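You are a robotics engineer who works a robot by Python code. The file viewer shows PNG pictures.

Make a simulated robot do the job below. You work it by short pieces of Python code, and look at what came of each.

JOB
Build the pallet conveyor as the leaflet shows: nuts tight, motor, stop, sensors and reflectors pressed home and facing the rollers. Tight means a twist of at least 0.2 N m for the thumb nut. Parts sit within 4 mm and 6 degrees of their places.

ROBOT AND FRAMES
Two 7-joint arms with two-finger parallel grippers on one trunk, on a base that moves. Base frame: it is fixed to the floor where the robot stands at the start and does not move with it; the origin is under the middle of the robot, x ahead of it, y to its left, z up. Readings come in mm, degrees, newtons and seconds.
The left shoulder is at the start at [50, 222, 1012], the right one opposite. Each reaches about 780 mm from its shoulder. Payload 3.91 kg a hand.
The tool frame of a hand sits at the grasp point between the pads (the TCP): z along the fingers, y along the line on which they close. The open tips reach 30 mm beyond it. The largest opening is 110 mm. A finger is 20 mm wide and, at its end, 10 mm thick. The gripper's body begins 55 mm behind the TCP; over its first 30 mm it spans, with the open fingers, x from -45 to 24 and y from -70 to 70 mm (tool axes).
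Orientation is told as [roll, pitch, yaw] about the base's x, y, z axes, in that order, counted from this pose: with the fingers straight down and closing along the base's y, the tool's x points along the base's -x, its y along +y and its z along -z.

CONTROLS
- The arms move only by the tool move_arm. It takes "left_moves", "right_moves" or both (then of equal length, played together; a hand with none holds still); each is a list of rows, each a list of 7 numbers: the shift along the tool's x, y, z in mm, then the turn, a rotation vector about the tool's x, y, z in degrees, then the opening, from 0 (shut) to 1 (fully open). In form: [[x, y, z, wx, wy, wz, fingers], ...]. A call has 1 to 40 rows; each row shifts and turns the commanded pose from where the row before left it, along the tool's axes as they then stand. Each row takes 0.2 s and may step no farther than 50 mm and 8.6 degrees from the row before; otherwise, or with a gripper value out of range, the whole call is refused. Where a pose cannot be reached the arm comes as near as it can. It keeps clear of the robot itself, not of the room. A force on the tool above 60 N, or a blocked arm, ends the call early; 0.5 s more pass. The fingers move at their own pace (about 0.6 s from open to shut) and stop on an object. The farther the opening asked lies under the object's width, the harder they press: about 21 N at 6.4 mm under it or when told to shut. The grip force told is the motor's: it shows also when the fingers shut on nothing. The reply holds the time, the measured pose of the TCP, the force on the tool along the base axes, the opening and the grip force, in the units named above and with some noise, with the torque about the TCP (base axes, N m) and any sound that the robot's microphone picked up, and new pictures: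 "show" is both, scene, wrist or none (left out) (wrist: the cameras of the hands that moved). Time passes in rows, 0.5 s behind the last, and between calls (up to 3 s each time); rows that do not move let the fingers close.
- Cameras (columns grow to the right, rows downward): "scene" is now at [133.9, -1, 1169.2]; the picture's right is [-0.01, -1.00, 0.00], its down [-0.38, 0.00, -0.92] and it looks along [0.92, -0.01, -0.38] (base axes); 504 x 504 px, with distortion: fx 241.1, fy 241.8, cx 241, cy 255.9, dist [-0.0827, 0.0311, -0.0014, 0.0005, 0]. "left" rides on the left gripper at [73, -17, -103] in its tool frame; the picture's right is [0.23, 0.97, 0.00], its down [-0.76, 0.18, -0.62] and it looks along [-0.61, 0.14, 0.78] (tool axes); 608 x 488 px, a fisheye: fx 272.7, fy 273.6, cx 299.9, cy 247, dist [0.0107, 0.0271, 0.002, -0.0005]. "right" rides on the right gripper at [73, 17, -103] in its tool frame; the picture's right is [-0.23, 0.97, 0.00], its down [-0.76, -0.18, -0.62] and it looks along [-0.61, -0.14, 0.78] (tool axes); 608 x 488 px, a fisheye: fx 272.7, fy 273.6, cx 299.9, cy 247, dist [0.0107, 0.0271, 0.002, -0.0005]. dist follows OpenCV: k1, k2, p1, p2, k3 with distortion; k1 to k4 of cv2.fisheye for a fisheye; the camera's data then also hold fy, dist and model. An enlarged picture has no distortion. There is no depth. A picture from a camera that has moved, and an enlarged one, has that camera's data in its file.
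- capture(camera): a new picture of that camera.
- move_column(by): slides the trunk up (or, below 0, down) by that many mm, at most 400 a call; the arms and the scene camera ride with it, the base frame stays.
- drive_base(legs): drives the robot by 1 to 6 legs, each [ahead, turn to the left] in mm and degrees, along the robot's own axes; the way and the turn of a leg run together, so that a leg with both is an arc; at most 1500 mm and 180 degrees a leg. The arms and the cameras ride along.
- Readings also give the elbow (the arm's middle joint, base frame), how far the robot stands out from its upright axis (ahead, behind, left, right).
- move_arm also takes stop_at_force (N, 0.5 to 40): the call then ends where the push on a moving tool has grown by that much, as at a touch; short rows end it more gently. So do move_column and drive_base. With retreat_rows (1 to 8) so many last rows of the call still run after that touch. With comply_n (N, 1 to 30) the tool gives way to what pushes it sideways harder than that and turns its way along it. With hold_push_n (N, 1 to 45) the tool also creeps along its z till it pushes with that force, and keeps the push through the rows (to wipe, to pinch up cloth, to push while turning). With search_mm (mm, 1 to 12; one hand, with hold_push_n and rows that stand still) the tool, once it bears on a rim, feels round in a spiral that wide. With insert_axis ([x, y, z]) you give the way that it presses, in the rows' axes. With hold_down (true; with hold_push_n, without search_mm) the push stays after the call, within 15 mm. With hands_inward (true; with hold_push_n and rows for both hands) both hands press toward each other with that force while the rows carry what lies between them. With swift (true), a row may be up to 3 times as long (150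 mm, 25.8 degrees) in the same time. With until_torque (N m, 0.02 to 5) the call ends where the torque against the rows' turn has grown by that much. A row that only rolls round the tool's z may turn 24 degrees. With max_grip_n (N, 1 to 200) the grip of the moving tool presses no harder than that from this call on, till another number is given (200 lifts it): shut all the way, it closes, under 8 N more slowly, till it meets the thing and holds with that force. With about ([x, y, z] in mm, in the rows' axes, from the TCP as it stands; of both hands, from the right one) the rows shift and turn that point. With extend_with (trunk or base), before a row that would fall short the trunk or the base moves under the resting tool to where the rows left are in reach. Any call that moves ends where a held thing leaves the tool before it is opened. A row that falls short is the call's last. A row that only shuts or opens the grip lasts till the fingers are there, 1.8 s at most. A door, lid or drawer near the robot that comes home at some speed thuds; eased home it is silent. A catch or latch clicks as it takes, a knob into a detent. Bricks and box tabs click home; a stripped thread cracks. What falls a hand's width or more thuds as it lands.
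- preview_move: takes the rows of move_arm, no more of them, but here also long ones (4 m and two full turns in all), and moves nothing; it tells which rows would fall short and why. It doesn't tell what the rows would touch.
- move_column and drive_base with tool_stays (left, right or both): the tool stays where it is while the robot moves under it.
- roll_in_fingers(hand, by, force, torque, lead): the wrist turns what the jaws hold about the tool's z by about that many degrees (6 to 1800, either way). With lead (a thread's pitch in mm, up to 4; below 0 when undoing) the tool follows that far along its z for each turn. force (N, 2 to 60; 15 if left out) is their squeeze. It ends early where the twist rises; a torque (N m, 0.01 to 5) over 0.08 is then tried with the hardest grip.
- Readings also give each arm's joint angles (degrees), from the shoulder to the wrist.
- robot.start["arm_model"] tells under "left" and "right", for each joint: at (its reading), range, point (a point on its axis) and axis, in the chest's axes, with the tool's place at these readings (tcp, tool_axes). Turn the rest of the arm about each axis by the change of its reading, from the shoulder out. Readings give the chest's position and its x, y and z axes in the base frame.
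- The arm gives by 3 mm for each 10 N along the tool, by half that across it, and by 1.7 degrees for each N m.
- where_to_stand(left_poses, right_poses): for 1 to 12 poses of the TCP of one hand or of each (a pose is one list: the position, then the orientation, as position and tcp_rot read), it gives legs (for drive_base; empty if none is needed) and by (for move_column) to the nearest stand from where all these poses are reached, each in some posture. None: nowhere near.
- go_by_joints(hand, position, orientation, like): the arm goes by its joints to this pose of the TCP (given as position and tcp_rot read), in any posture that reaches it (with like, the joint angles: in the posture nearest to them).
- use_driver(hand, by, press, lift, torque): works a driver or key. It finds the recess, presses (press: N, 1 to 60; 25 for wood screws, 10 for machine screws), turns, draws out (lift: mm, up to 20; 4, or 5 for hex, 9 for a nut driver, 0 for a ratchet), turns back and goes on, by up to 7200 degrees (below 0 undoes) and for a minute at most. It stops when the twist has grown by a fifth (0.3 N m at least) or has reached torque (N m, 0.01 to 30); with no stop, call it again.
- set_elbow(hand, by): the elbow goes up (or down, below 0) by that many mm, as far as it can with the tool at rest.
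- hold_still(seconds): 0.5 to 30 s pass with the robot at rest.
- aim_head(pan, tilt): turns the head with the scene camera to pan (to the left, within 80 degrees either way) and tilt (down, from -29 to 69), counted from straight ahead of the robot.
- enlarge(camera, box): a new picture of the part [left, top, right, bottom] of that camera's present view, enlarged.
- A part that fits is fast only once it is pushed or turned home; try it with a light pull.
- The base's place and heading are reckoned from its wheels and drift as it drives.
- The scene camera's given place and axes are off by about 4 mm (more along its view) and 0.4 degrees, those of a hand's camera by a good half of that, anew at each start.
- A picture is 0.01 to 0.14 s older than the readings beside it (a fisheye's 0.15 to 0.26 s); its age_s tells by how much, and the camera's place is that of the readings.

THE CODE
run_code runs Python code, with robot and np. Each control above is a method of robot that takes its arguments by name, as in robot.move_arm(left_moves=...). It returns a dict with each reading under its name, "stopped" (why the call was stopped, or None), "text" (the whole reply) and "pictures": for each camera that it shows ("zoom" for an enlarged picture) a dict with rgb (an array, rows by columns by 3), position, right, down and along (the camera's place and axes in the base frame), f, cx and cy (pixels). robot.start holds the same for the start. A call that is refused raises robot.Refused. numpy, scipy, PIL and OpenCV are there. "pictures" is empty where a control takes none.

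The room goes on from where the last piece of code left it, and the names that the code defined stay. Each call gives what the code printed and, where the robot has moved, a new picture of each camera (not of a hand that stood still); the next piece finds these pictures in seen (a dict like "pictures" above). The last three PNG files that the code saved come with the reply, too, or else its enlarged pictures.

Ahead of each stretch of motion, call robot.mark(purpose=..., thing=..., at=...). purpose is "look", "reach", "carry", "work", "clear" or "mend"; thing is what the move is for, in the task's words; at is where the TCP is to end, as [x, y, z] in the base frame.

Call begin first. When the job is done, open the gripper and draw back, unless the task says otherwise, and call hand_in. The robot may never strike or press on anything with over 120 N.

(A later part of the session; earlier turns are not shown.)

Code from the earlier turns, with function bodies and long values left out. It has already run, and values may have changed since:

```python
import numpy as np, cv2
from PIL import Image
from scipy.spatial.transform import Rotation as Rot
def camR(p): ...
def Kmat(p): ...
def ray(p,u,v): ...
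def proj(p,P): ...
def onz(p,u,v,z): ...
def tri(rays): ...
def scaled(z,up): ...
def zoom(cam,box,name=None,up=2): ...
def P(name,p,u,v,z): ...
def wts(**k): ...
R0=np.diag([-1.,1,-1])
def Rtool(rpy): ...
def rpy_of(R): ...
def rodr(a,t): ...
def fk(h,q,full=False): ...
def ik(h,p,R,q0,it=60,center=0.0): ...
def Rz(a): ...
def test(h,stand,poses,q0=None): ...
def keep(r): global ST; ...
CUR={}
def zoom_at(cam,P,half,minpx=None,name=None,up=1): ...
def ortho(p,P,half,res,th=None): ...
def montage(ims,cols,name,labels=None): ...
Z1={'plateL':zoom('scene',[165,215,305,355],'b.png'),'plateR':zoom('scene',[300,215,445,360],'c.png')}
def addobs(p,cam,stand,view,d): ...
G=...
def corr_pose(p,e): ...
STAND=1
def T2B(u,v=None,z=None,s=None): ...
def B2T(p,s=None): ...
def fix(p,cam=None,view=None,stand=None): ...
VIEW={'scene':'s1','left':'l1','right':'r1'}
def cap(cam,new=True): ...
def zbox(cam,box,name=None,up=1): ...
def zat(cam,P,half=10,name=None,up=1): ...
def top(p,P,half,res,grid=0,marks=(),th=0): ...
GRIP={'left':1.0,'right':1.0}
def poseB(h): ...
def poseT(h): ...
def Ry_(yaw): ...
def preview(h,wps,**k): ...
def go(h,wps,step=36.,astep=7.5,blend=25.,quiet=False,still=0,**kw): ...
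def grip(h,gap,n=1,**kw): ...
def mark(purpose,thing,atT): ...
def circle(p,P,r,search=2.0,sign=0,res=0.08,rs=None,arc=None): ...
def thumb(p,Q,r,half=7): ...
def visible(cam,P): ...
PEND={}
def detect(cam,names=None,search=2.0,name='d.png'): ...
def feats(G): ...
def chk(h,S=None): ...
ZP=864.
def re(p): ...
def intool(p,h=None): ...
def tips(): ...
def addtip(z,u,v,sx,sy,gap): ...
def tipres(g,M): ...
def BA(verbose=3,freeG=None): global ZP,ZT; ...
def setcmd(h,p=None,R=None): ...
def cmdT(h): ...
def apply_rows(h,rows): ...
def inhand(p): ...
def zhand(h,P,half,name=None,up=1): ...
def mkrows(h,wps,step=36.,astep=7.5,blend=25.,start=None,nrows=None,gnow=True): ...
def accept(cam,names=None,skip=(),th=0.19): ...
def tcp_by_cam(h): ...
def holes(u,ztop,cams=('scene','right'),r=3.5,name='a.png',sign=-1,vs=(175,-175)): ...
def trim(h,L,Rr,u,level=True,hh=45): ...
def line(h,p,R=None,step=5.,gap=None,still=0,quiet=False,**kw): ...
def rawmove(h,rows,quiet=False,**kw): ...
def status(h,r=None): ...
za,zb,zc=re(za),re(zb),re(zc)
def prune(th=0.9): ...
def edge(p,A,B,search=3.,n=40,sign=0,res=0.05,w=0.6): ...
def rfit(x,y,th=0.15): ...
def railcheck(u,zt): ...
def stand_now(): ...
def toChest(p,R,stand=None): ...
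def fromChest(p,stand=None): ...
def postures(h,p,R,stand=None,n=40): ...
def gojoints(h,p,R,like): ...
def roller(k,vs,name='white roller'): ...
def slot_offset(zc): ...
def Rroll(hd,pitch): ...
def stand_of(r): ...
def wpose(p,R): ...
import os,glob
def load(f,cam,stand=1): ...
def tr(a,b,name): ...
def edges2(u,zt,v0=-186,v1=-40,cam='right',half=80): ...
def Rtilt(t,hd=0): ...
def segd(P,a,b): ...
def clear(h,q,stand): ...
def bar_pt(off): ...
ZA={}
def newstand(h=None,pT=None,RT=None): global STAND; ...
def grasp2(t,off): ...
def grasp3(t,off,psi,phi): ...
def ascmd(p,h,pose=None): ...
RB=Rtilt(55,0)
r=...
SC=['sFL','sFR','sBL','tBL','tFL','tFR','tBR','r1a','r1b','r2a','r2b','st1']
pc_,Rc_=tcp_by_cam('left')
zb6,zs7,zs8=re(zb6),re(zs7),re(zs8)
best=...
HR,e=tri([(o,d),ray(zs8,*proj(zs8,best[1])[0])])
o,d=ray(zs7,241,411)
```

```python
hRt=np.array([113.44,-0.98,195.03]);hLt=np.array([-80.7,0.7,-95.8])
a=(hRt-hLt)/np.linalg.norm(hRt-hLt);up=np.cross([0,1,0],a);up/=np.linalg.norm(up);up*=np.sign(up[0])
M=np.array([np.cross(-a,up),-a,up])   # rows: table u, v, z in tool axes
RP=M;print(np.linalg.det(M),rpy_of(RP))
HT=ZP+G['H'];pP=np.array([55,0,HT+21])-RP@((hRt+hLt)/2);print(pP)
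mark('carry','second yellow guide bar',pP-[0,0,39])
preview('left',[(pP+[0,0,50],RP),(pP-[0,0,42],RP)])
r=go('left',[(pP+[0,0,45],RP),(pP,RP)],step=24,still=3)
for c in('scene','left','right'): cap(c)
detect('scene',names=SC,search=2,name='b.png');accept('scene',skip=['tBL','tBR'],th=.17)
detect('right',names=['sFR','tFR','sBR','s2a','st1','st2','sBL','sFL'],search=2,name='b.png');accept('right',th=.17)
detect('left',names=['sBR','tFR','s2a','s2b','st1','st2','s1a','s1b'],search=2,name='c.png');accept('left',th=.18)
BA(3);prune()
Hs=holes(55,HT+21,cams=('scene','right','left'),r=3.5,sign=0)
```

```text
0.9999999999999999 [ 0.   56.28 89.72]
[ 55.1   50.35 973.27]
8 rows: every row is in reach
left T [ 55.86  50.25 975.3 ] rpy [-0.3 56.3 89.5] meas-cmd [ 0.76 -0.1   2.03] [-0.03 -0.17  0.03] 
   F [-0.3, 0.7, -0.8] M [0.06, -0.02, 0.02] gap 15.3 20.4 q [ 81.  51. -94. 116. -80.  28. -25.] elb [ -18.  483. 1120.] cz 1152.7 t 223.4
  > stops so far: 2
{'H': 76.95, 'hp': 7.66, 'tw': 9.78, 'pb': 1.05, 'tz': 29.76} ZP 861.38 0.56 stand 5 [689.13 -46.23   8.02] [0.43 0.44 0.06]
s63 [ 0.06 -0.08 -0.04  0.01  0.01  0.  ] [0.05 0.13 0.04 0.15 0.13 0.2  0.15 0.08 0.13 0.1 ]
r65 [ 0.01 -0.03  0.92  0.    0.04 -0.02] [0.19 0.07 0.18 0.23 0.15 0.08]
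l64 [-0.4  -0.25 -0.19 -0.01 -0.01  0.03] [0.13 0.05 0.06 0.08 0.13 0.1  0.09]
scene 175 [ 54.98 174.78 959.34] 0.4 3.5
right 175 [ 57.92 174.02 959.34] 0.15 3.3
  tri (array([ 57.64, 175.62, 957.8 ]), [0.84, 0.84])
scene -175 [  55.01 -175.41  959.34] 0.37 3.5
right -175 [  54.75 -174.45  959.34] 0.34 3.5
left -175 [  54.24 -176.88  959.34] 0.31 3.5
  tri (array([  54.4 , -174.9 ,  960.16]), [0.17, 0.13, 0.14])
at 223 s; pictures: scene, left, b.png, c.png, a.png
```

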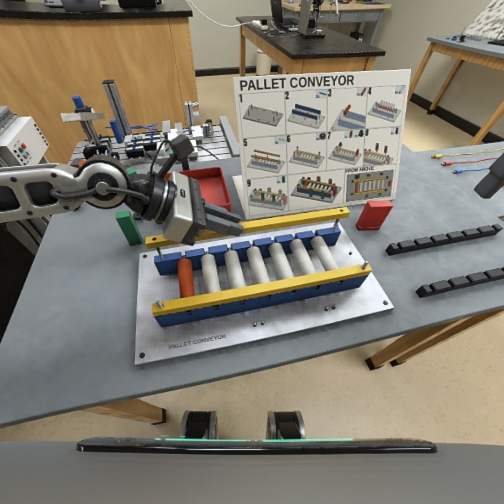

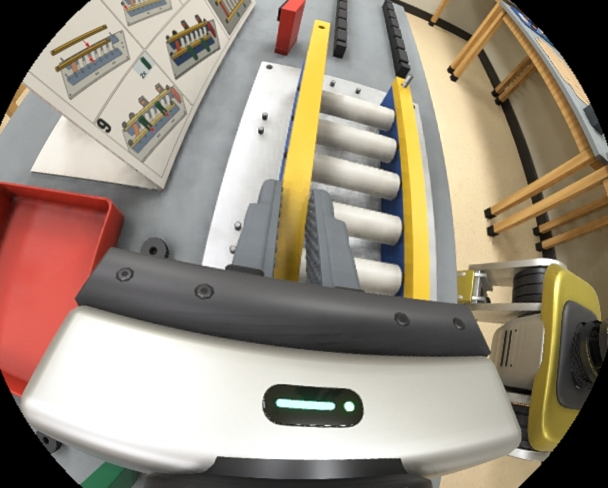

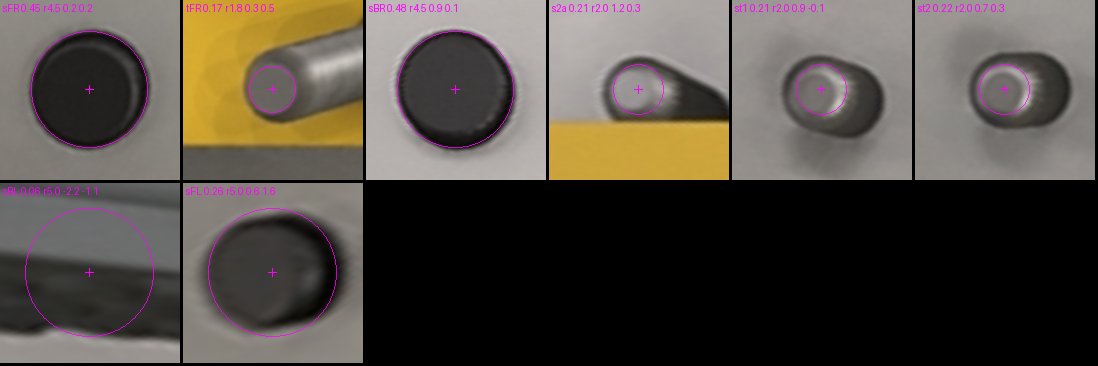

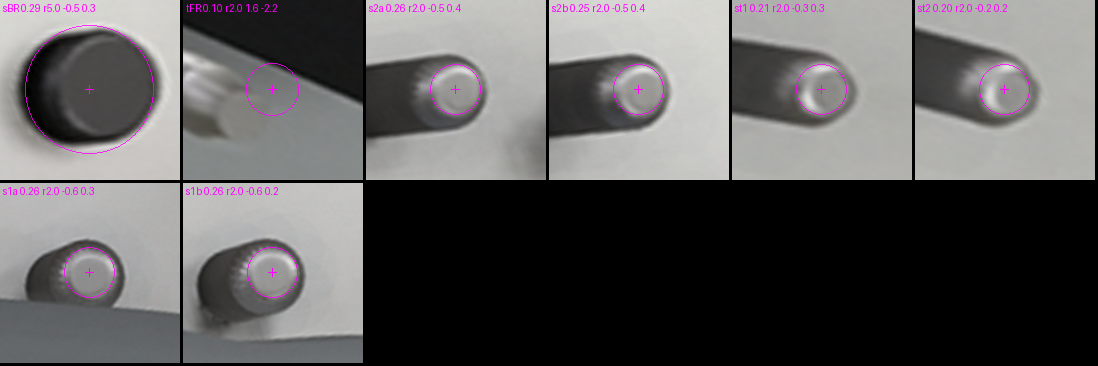

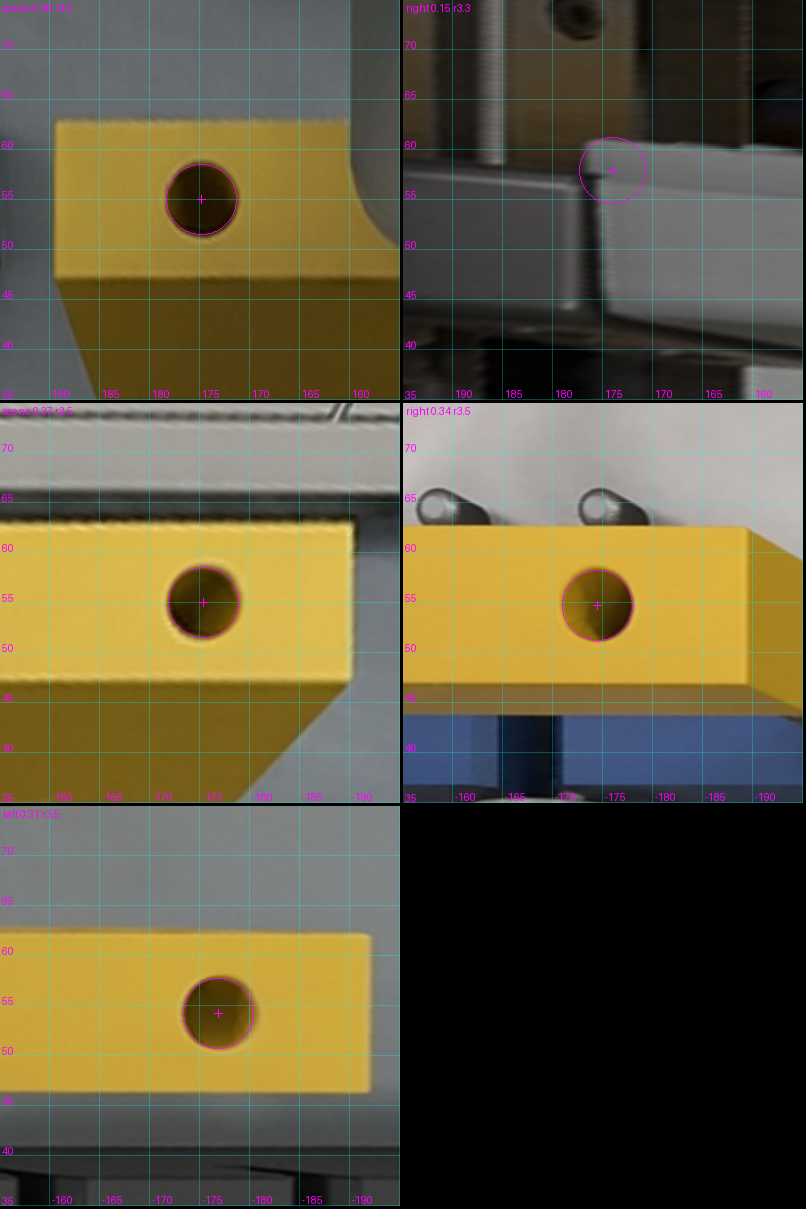

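```python
edges2(55,960,-186,-10,'left',100);edges2(55,960,-186,-10,'right',100);edges2(55,960,-186,0,'scene',100)
```

```text
edge 8 0.51 [54.5  57.64] 29
edge -8 0.17 [54.6  55.66] 56
edge 8 0.13 [54.6  55.42] 59
edge -8 0.17 [54.89 55.93] 60
edge 8 -0.04 [54.52 54.26] 60
edge -8 0.02 [54.62 54.72] 60
at 223 s; pictures: 938_zoom.png, 939_zoom.png, 940_zoom.png
```

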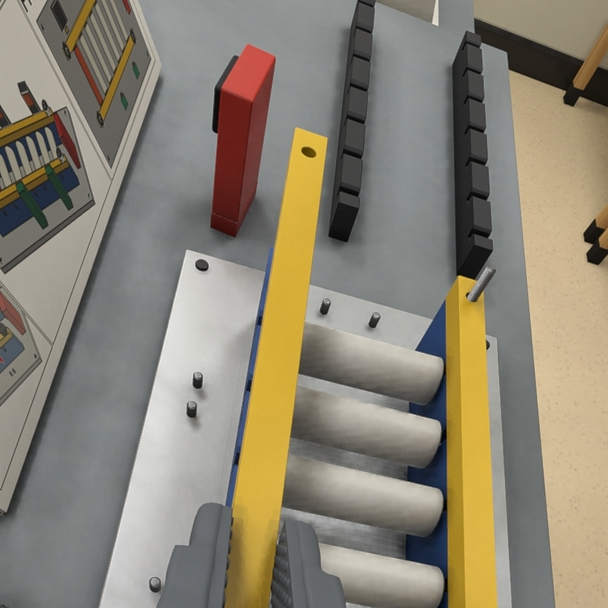

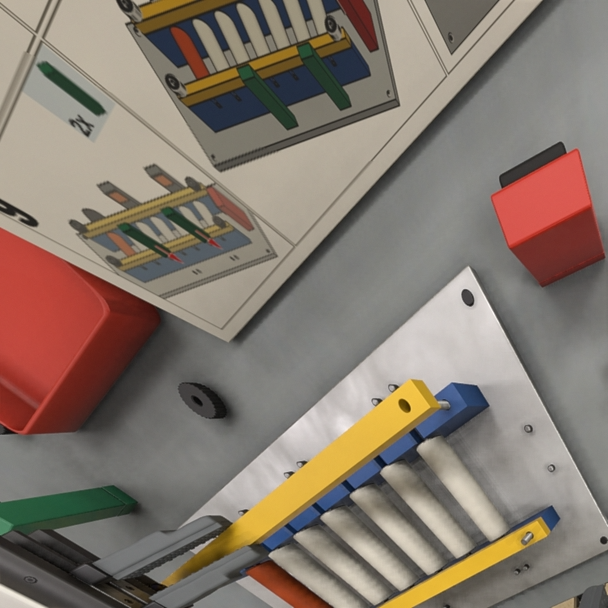

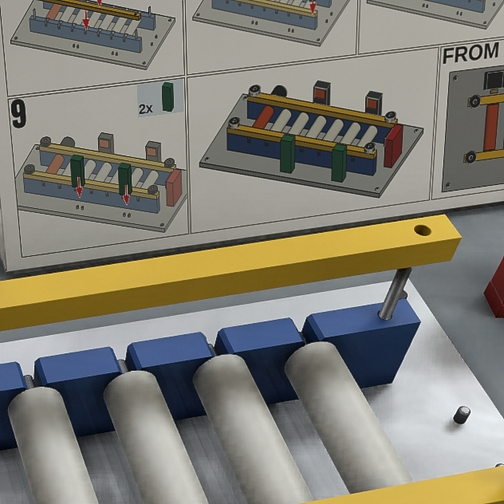

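```python
p,R,zt=trim('left',np.array([55.6,174.9,958.8]),np.array([54.5,-174.9,960.1]),55)
r=line('left',p-[0,0,3],R,quiet=True)
r=line('left',p-[0,0,15],R,step=2.5,stop_at_force=3)
if not r['stopped']: r=line('left',p-[0,0,43],R,step=4,stop_at_force=5)
print(p[2]-(zt-14-(ZP+45)))
cap('scene');zat('scene',[55,0,920],200,name='a.png',up=2)
```

```text
trim [-0.21 -0.05  0.  ] 0.18 0.21
left T [ 55.16  49.11 960.6 ] rpy [-0.2  56.1  89.58] meas-cmd [ 0.2  -1.16  2.33] [-0.04 -0.11 -0.14] 
   F [-0.4, 0.2, -1.1] M [0.0, 0.0, 0.0] gap 15.3 21.3 q [ 80.  50. -95. 116. -81.  27. -25.] elb [ -19.  482. 1117.] cz 1152.7 t 225.4
  > stops so far: 2
left T [ 53.86  49.2  936.3 ] rpy [-0.3  56.5  89.48] meas-cmd [-1.1  -1.07 -0.  ] [-0.44 -0.17 -0.15] 
   F [0.6, 0.9, -0.7] M [-0.01, -0.02, 0.01] gap 15.3 20.7 q [ 76.  50. -96. 114. -82.  25. -28.] elb [ -19.  481. 1103.] cz 1152.7 t 227.7
  > stops so far: 2
  > stopped in row 8 (left hand): the force on the tool changed by as much as was asked; the commanded pose now lies on the row's line, as far along as the tool got
934.3909231521131
at 228 s; pictures: scene, left, a.png
```

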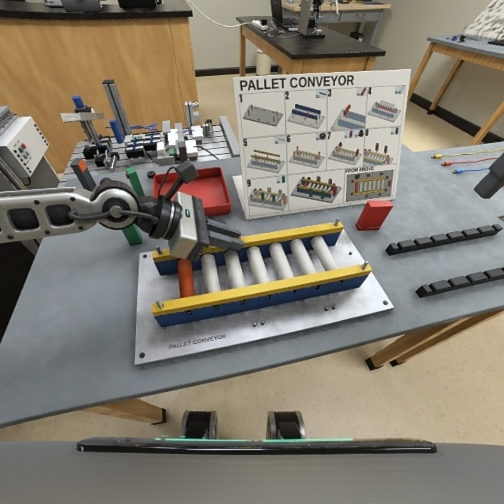

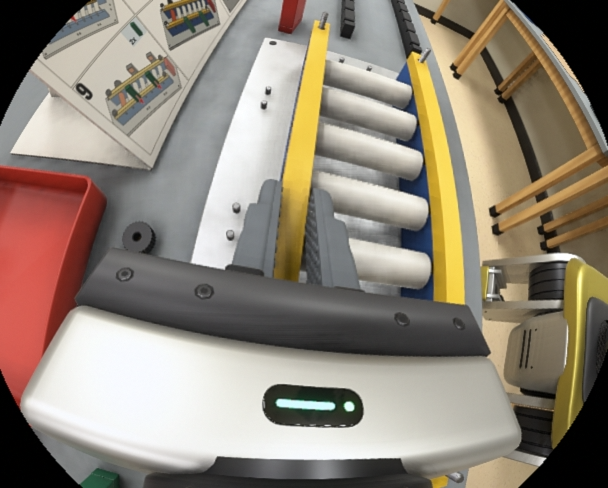

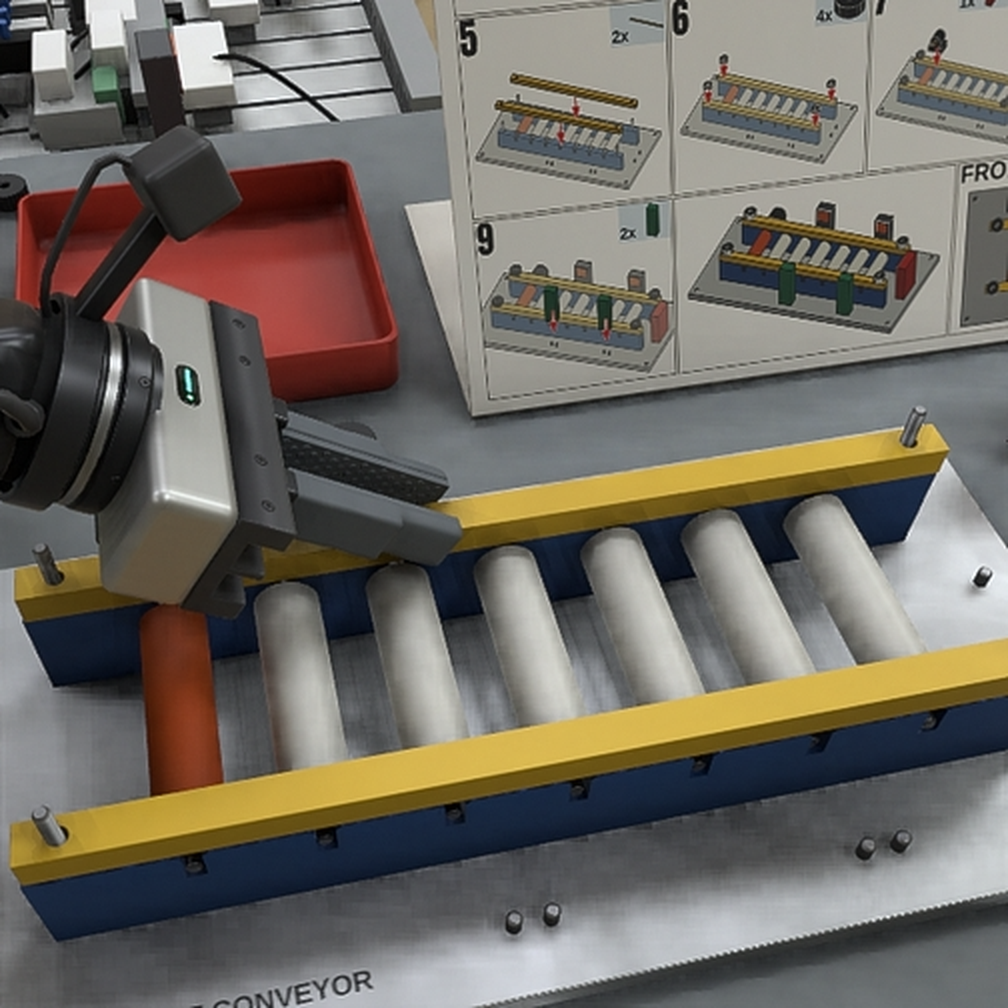

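```python
def tag(p,cam,stand,view): return fix(dict(p,cam=cam,stand=stand,view=view))
L1=tag(Z1['L1'],'left',1,'l1');PL=tag(Z1['plateL'],'scene',1,'s3')
nA=tri([ray(L1,456,1090),ray(PL,742,48)]);print('A',nA)
zN=nA[0][2]
ZA={k:re(v) for k,v in ZA.items()};zc=re(zc);zs7=re(zs7)
print('B',onz(zc,913,614,zN),onz(zs7,480,901,zN),'C',onz(zs7,588,556,zN),onz(ZA['nutC'],265,262,zN),'D',onz(zc,354,436,zN),onz(ZA['nutD'],243,266,zN))
ims=[top(p,nA[0],22,.1,grid=5) for p in(L1,PL,ZA['nutA'])]
montage(ims,3,'a.png')
zn0=tag(zoom('scene',[200,200,240,240],up=1),'scene',STAND,VIEW['scene'])
zq=load('pics/'+sorted(f for f in os.listdir('pics') if f.endswith('zoom.png'))[0],'scene')
```

```text
A (array([163.84,  47.22, 863.57]), [0.04, 0.04])
B [243.78 243.12 863.57] [243.61 243.33 863.57] C [422.36 215.51 863.57] [423.17 215.98 863.57] D [324.2  415.88 863.57] [325.62 415.9  863.57]
at 228 s; pictures: a.png
```

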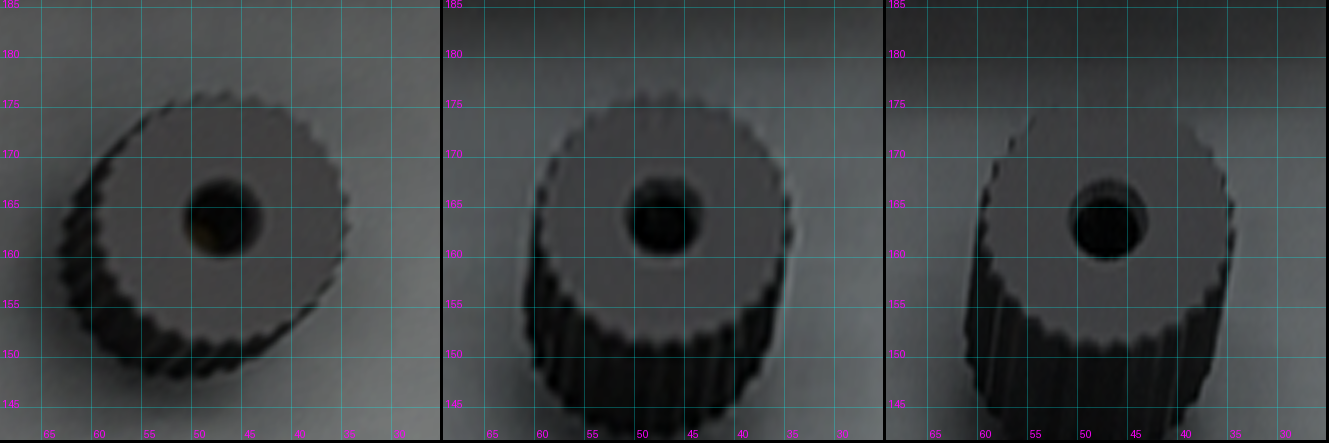

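```python
NUT=dict(A=np.array([163.8,47.2]),B=np.array([243.7,243.2]),C=np.array([422.8,215.8]),D=np.array([324.9,415.9]))
ZT=ZP-12
mark('clear','second yellow guide bar',[60,60,985]);grip('left',38,quiet=True)
p,R=cmdT('left');ZNG=ZT+2+29.7
mark('reach','thumb nut',[*NUT['A'],ZNG])
w=[(p+[0,8,45],None),([*(NUT['A']+[-25,15]),990],165),([*NUT['A'],ZNG+30],180)]
preview('left',w,astep=8)
r=go('left',w,astep=8,still=3)
def nut_in_hand(h,dz,r_=3.9,name='a.png',search=4):
    cap(h);z=zhand(h,[0,0,dz],22);Q,s,rr=circle(z,np.array([0,0,dz]),r_,search,-1,rs=[r_-.15,r_,r_+.15])
    Image.fromarray(top(z,np.array([0,0,dz]),20,.06,grid=5,marks=[(Q[0],Q[1],rr),(Q[0],Q[1],12.7)])).save(name);print('nut in hand',Q,round(s,2),rr);return Q
Q=nut_in_hand('left',ZT+14-(ZNG+30))
detect('left',search=4,name='b.png')
```

```text
18 rows: every row is in reach
left T [164.97  45.76 910.  ] rpy [ -0.2    0.   179.68] meas-cmd [ 1.17 -1.44 -1.08] [ 0.2  -0.   -0.32] 
   F [-0.5, -0.5, 0.6] M [0.02, -0.01, -0.01] gap 38.4 0.1 q [  94.   13. -107.   69.  -80.   77.   67.] elb [  37.  297. 1162.] cz 1146.1 t 232.5
  > stops so far: 2
nut in hand [  0.86  -0.64 -47.7 ] 0.28 4.05
at 233 s; pictures: scene, left, a.png, b.png
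```

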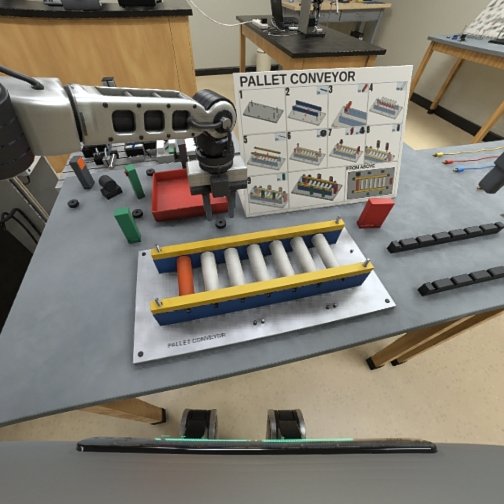

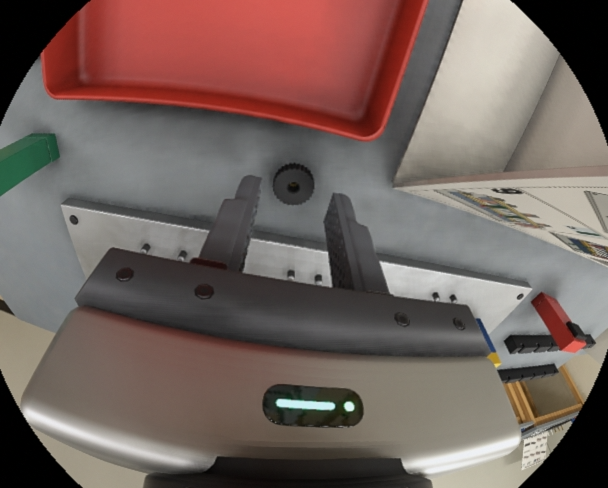

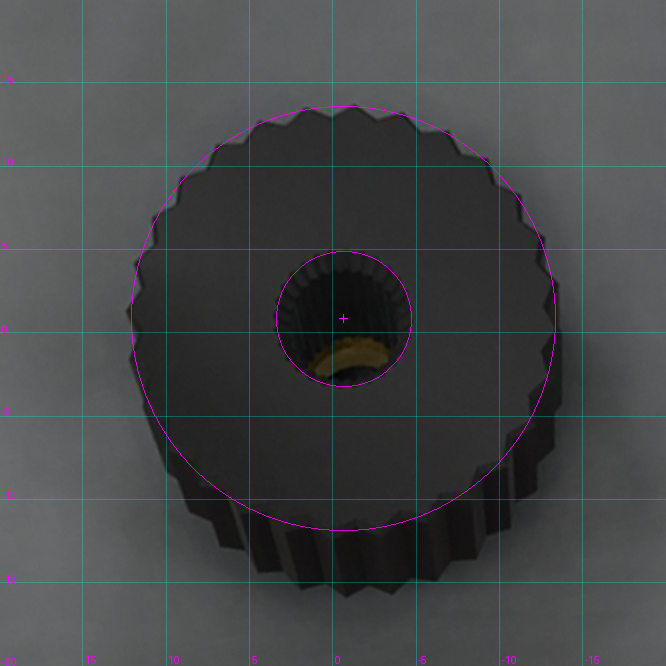

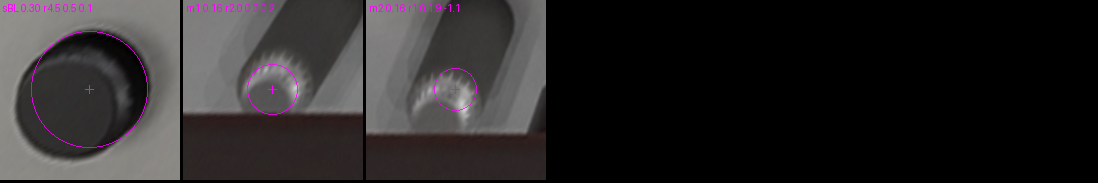

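```python
def hand2T(h,d): return cmdT(h)[1]@R0@np.array(d,float)
p,R=cmdT('left');pg=p+hand2T('left',[0.6,-0.6,0]);pg[2]=ZNG+.5
r=line('left',pg+[0,0,10],step=12,quiet=True);r=line('left',pg,step=4,stop_at_force=5,quiet=True)
r=grip('left',0)
Q=nut_in_hand('left',ZT+14-ZNG)
mark('carry','thumb nut',[55,175,HT+32])
ZH=HT+31.7+12
w=[([pg[0],pg[1],ZH+8],200),([55,175,ZH+8],262),([55,175,ZH],262)]
preview('left',w,astep=8)
r=go('left',w,step=30,astep=8,still=3)
cap('scene');Q=nut_in_hand('left',-17.7,name='b.png');detect('left',search=3,name='c.png')
```

```text
left T [163.27  47.32 882.2 ] rpy [  -0.3    -0.2  -179.92] meas-cmd [ 0.07 -0.48  0.62] [0.3  0.2  0.08] 
   F [0.9, 0.3, -0.2] M [0.0, 0.0, 0.02] gap 24.7 21.4 q [  91.   12. -108.   68.  -82.   74.   67.] elb [  36.  293. 1147.] cz 1146.1 t 234.9
  > stops so far: 2
nut in hand [ -1.03  -0.22 -17.7 ] 0.24 4.05
13 rows: every row is in reach
left T [ 55.54 175.09 982.7 ] rpy [ -0.3    0.1  -97.92] meas-cmd [0.54 0.09 0.66] [0.14 0.28 0.08] 
   F [0.2, 0.8, -0.3] M [-0.02, -0.04, -0.04] gap 24.7 20.9 q [ 114.   42. -113.  115.  -76.   77.  162.] elb [ -11.  449. 1235.] cz 1146.1 t 238.4
  > stops so far: 2
nut in hand [ -1.02  -0.19 -17.7 ] 0.35 4.05
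at 238 s; pictures: scene, left, a.png, b.png, c.png
```

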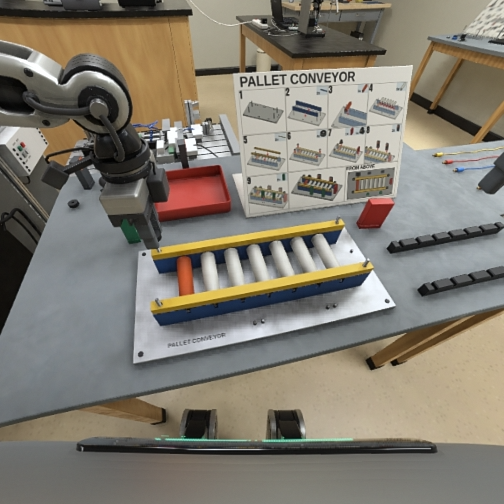

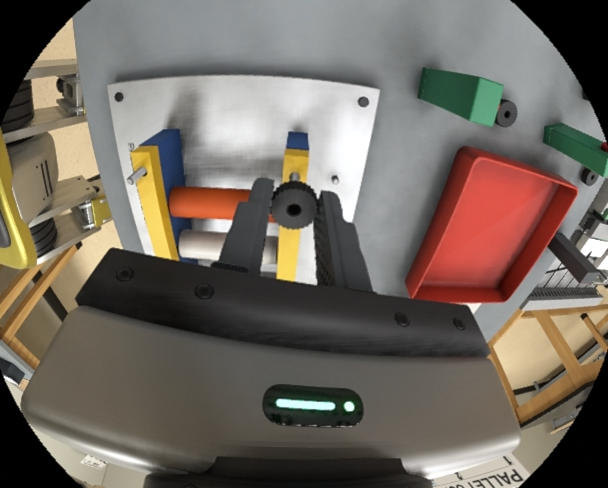

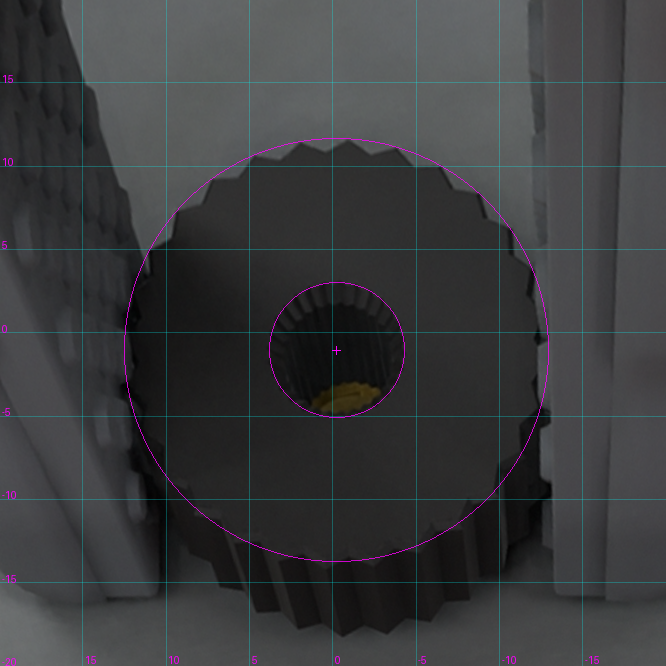

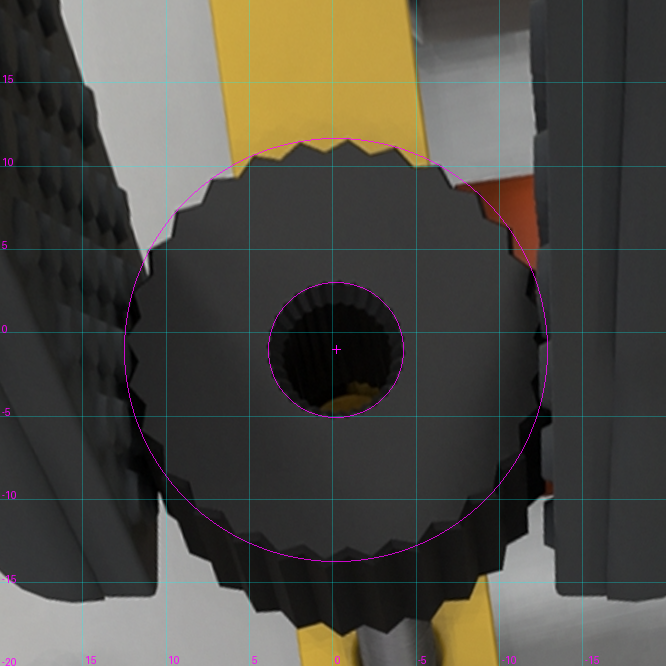

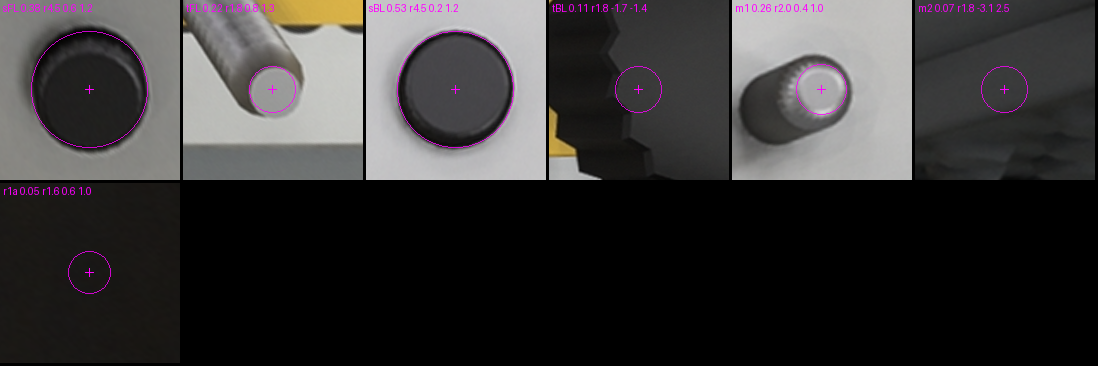

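```python
accept('left');detect('scene',names=SC,search=2,name='b.png');accept('scene',skip=['tBL'],th=.17);BA(2);prune()
pc_,Rc_=tcp_by_cam('left')
zN=zat('scene',[55,175,950],22,name='a.png',up=2)
cap('right');zN2=zat('right',[55,175,950],22,name='b.png',up=1.5)
```

```text
{'H': 76.95, 'hp': 7.68, 'tw': 9.76, 'pb': 1.03, 'tz': 29.73} ZP 861.31 0.55 stand 5 [689.18 -46.06   8.01] [0.37 0.39 0.06]
l70 [-0.34  0.8   0.16 -0.01  0.   -0.01] [0.09 0.1  0.14 0.2 ]
s69 [-0.02  0.01  0.02  0.01  0.    0.01] [0.09 0.18 0.12 0.14 0.17 0.08 0.16 0.17 0.16 0.05 0.13]
TCP by camera [ 55.69 173.65 981.17] [ -0.31   0.01 -97.91] cmd [ 54.91 174.84 982.04]
at 238 s; pictures: a.png, b.png
```

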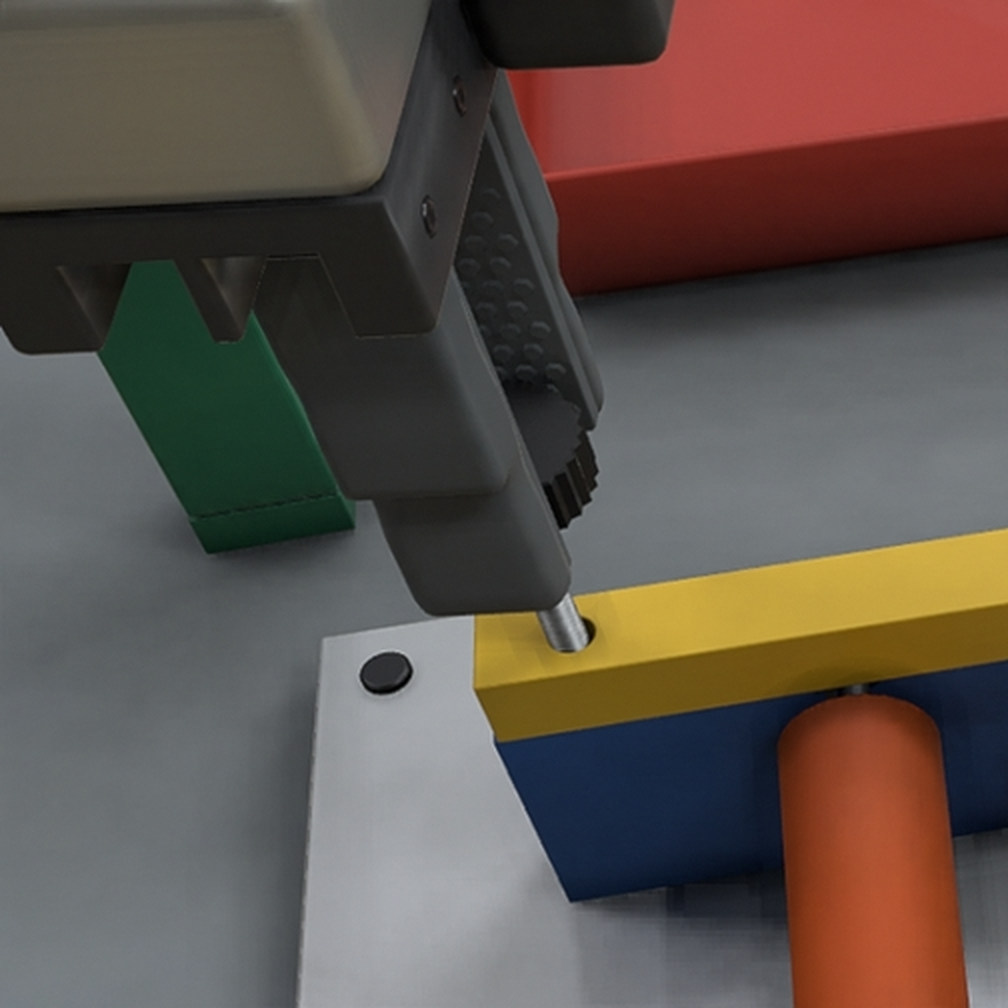

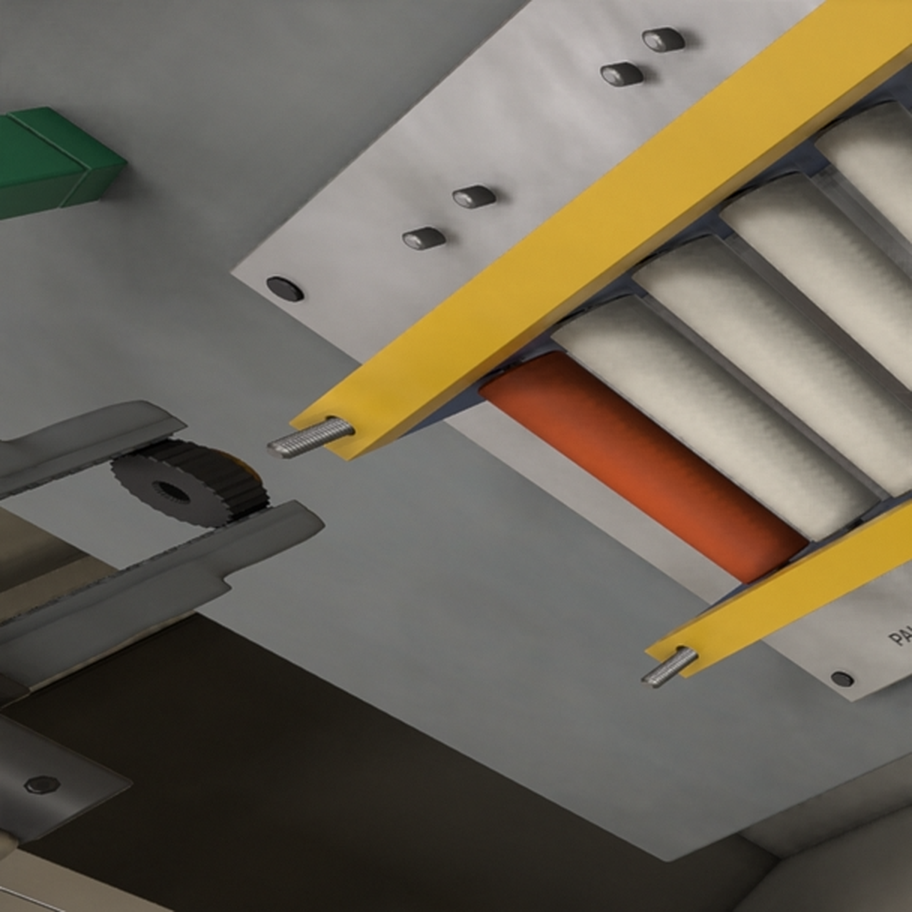

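```python
detect('right',names=['sFR','tFR','sBR','tBR','s2a','st1','st2','sBL','sFL'],search=2,name='b.png');accept('right',th=.19);BA(1)
zN2=re(zN2);print('stud tip px',proj(zN2,[55,175,ZP+G['H']]))
Qs,s,rr=circle(zN2,np.array([55,175,963.]),4.0,4,-1);print(Qs,s)
nl=pc_+Rc_@R0@np.array([-1.02,-.19,-17.7]);cl=fix(CUR['left'])['position'];dl=(nl-cl)/np.linalg.norm(nl-cl)
for uv in(proj(zN2,Qs)[0],(171,491)):
    N,e=tri([(cl,dl),ray(zN2,*uv)]);print(N,e,'in hand',R0@Rc_.T@(N-pc_))
```

```text
{'H': 76.95, 'hp': 7.69, 'tw': 9.76, 'pb': 1.02, 'tz': 29.74} ZP 861.34 0.54 stand 5 [689.21 -46.07   8.01] [0.35 0.36 0.06]
r71 [-0.03 -0.21  0.7  -0.01  0.01 -0.02] [0.08 0.15 0.05 0.32 0.18 0.05 0.15 0.05]
stud tip px [[274.47 452.99]]
[ 55.67 175.61 963.  ] 0.22635164699618326
[ 55.54 174.7  963.46] [0.0, 0.0] in hand [ -1.02  -0.19 -17.71]
[ 55.7  174.5  963.17] [0.15, 0.15] in hand [ -0.84  -0.01 -18.  ]
at 238 s; pictures: b.png
```

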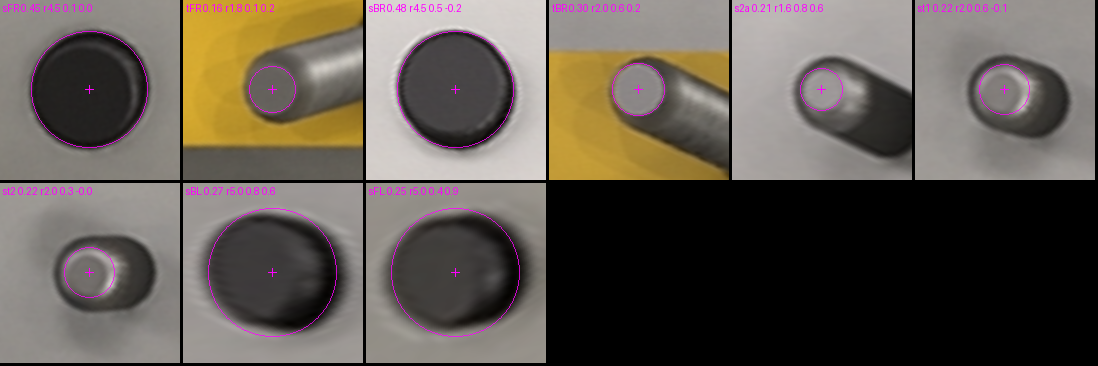

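```python
p,R=cmdT('left');R=Rot.from_euler('x',0.25,degrees=True).as_matrix()@R;p=p+[-0.55,0.2,0]
r=line('left',p-[0,0,7],R,step=7,quiet=True)
r=line('left',p-[0,0,18],R,step=2,stop_at_force=3)
def turn(h,deg,about,step=15,**kw):
    n=int(np.ceil(abs(deg)/step));rows=[[0,0,0,0,0,deg/n,GRIP[h]]]*n
    p,R=cmdT(h);ab=np.array(about,float)
    r=keep(robot.move_arm(**{h+'_moves':rows},about=[float(x) for x in about],show='none',**kw))
    pm,Rm=poseT(h);R2=R@Rot.from_euler('z',deg,degrees=True).as_matrix()
    if r['stopped']: R2=R@Rot.from_euler('z',Rot.from_matrix(R.T@Rm).as_euler('zyx')[0]).as_matrix()
    p2=p+R@ab-R2@ab;p2[2]=pm[2];setcmd(h,p2,R2);status(h,r);return r
if r['stopped']:
    mark('work','thumb nut',cmdT('left')[0])
    try: r=turn('left',315,[1.0,-0.2,0],hold_push_n=4,until_torque=0.15)
    except robot.Refused as e: print(e)
```

```text
left T [ 56.52 176.31 963.4 ] rpy [ -0.3    0.1  -98.01] meas-cmd [ 2.19  1.25 -0.64] [-0.11  0.28 -0.02] 
   F [-0.1, 0.0, -0.2] M [-0.02, 0.02, -0.01] gap 24.7 20.7 q [ 112.   42. -114.  115.  -79.   75.  163.] elb [  -5.  447. 1225.] cz 1146.1 t 240.6
  > stops so far: 2
at 241 s; pictures: scene, left
```

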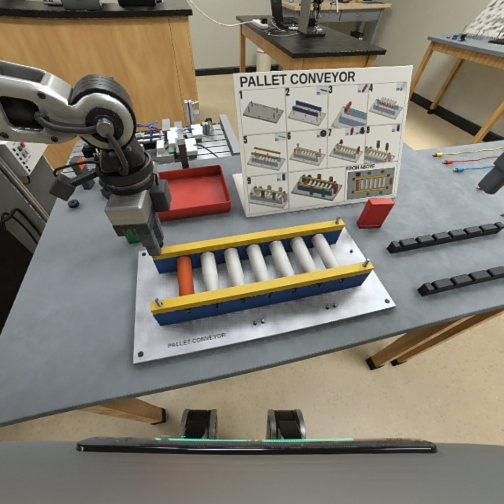

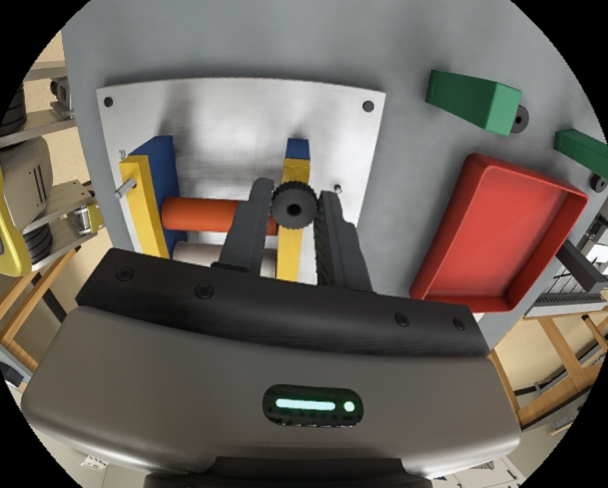

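```python
p,R=cmdT('left')
r=line('left',p-[0,0,10],R,step=1.5,stop_at_force=3)
cap('right');zN2=zat('right',[55,175,940],22,name='b.png',up=1.5)
```

```text
left T [ 54.36 174.59 957.  ] rpy [ -0.3    0.1  -98.01] meas-cmd [ 0.03 -0.46 -0.  ] [-0.11  0.28 -0.02] 
   F [0.3, 0.2, -0.9] M [-0.06, 0.0, -0.01] gap 24.7 21.6 q [ 111.   42. -115.  115.  -80.   74.  163.] elb [  -6.  445. 1223.] cz 1146.1 t 242.6
  > stops so far: 2
  > stopped in row 7 (left hand): the force on the tool changed by as much as was asked; the commanded pose now lies on the row's line, as far along as the tool got
at 243 s; pictures: scene, left, b.png
```

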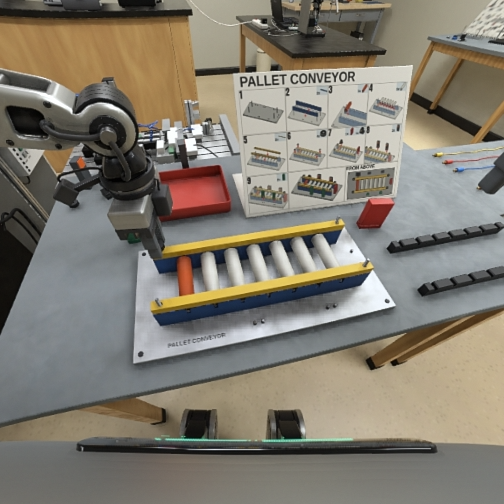

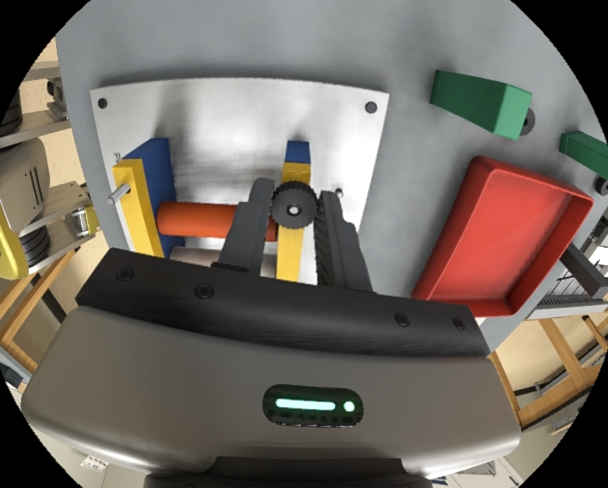

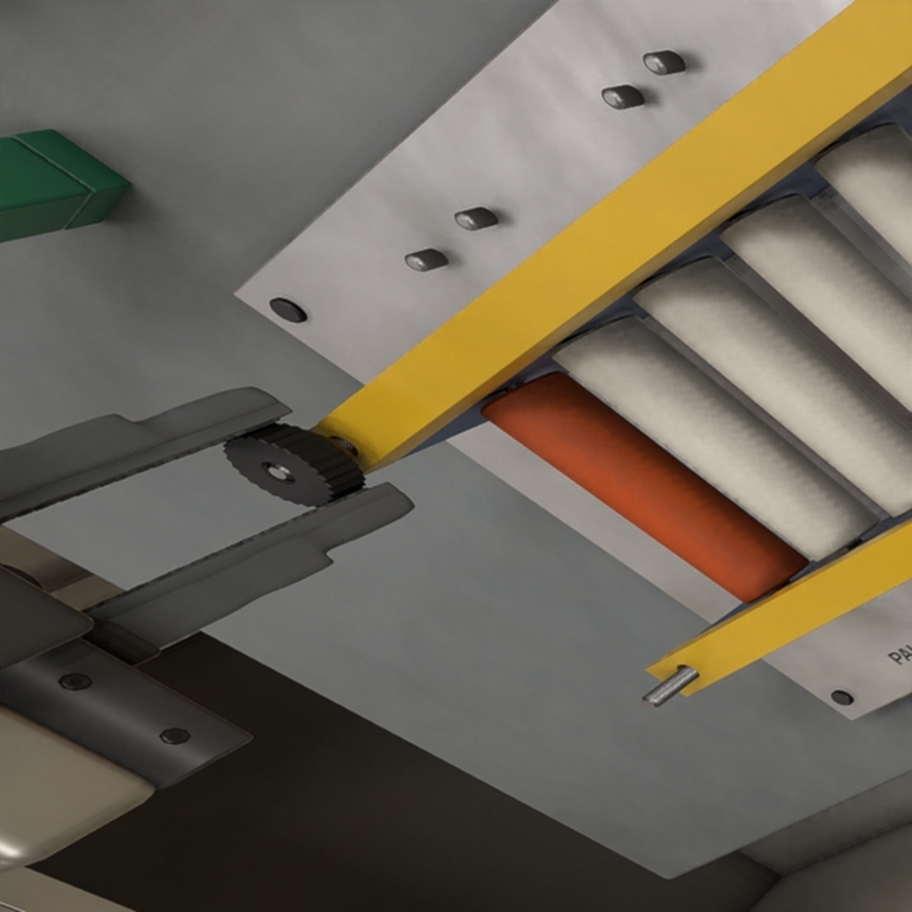

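```python
mark('work','thumb nut',cmdT('left')[0])
try: r=turn('left',315,[1.0,-0.2,0],hold_push_n=4,until_torque=0.15)
except robot.Refused as e:
    print(e);r=turn('left',315,[1.0,-0.2,0],step=8.5,hold_push_n=4,until_torque=0.15)
r=keep(robot.hold_still(seconds=0.5));status('left',r)
Q=nut_in_hand('left',-17.7);cap('right');zN2=zat('right',[55,175,940],22,name='b.png',up=1.5)
```

```text
left T [ 54.69 174.75 956.3 ] rpy [  0.1    0.   -53.11] meas-cmd [-0.35 -0.65  0.  ] [-0.19 -0.08 -0.12] 
   F [-0.7, -0.1, 3.4] M [-0.03, 0.01, 0.05] gap 24.7 20.9 q [  96.   45.  -97.  116.  -88.   86. -150.] elb [  -2.  457. 1166.] cz 1146.1 t 247.2
  > stops so far: 2
left T [ 54.69 174.75 956.3 ] rpy [  0.1    0.   -53.11] meas-cmd [-0.35 -0.65  0.  ] [-0.19 -0.08 -0.12] 
   F [1.2, -0.4, 2.9] M [0.01, -0.01, 0.02] gap 24.7 21.3 q [  96.   45.  -97.  116.  -88.   86. -150.] elb [  -0.  457. 1167.] cz 1146.1 t 247.7
  > stops so far: 2
nut in hand [ -0.9   -0.16 -17.7 ] 0.4 4.05
at 248 s; pictures: scene, left, a.png, b.png
```

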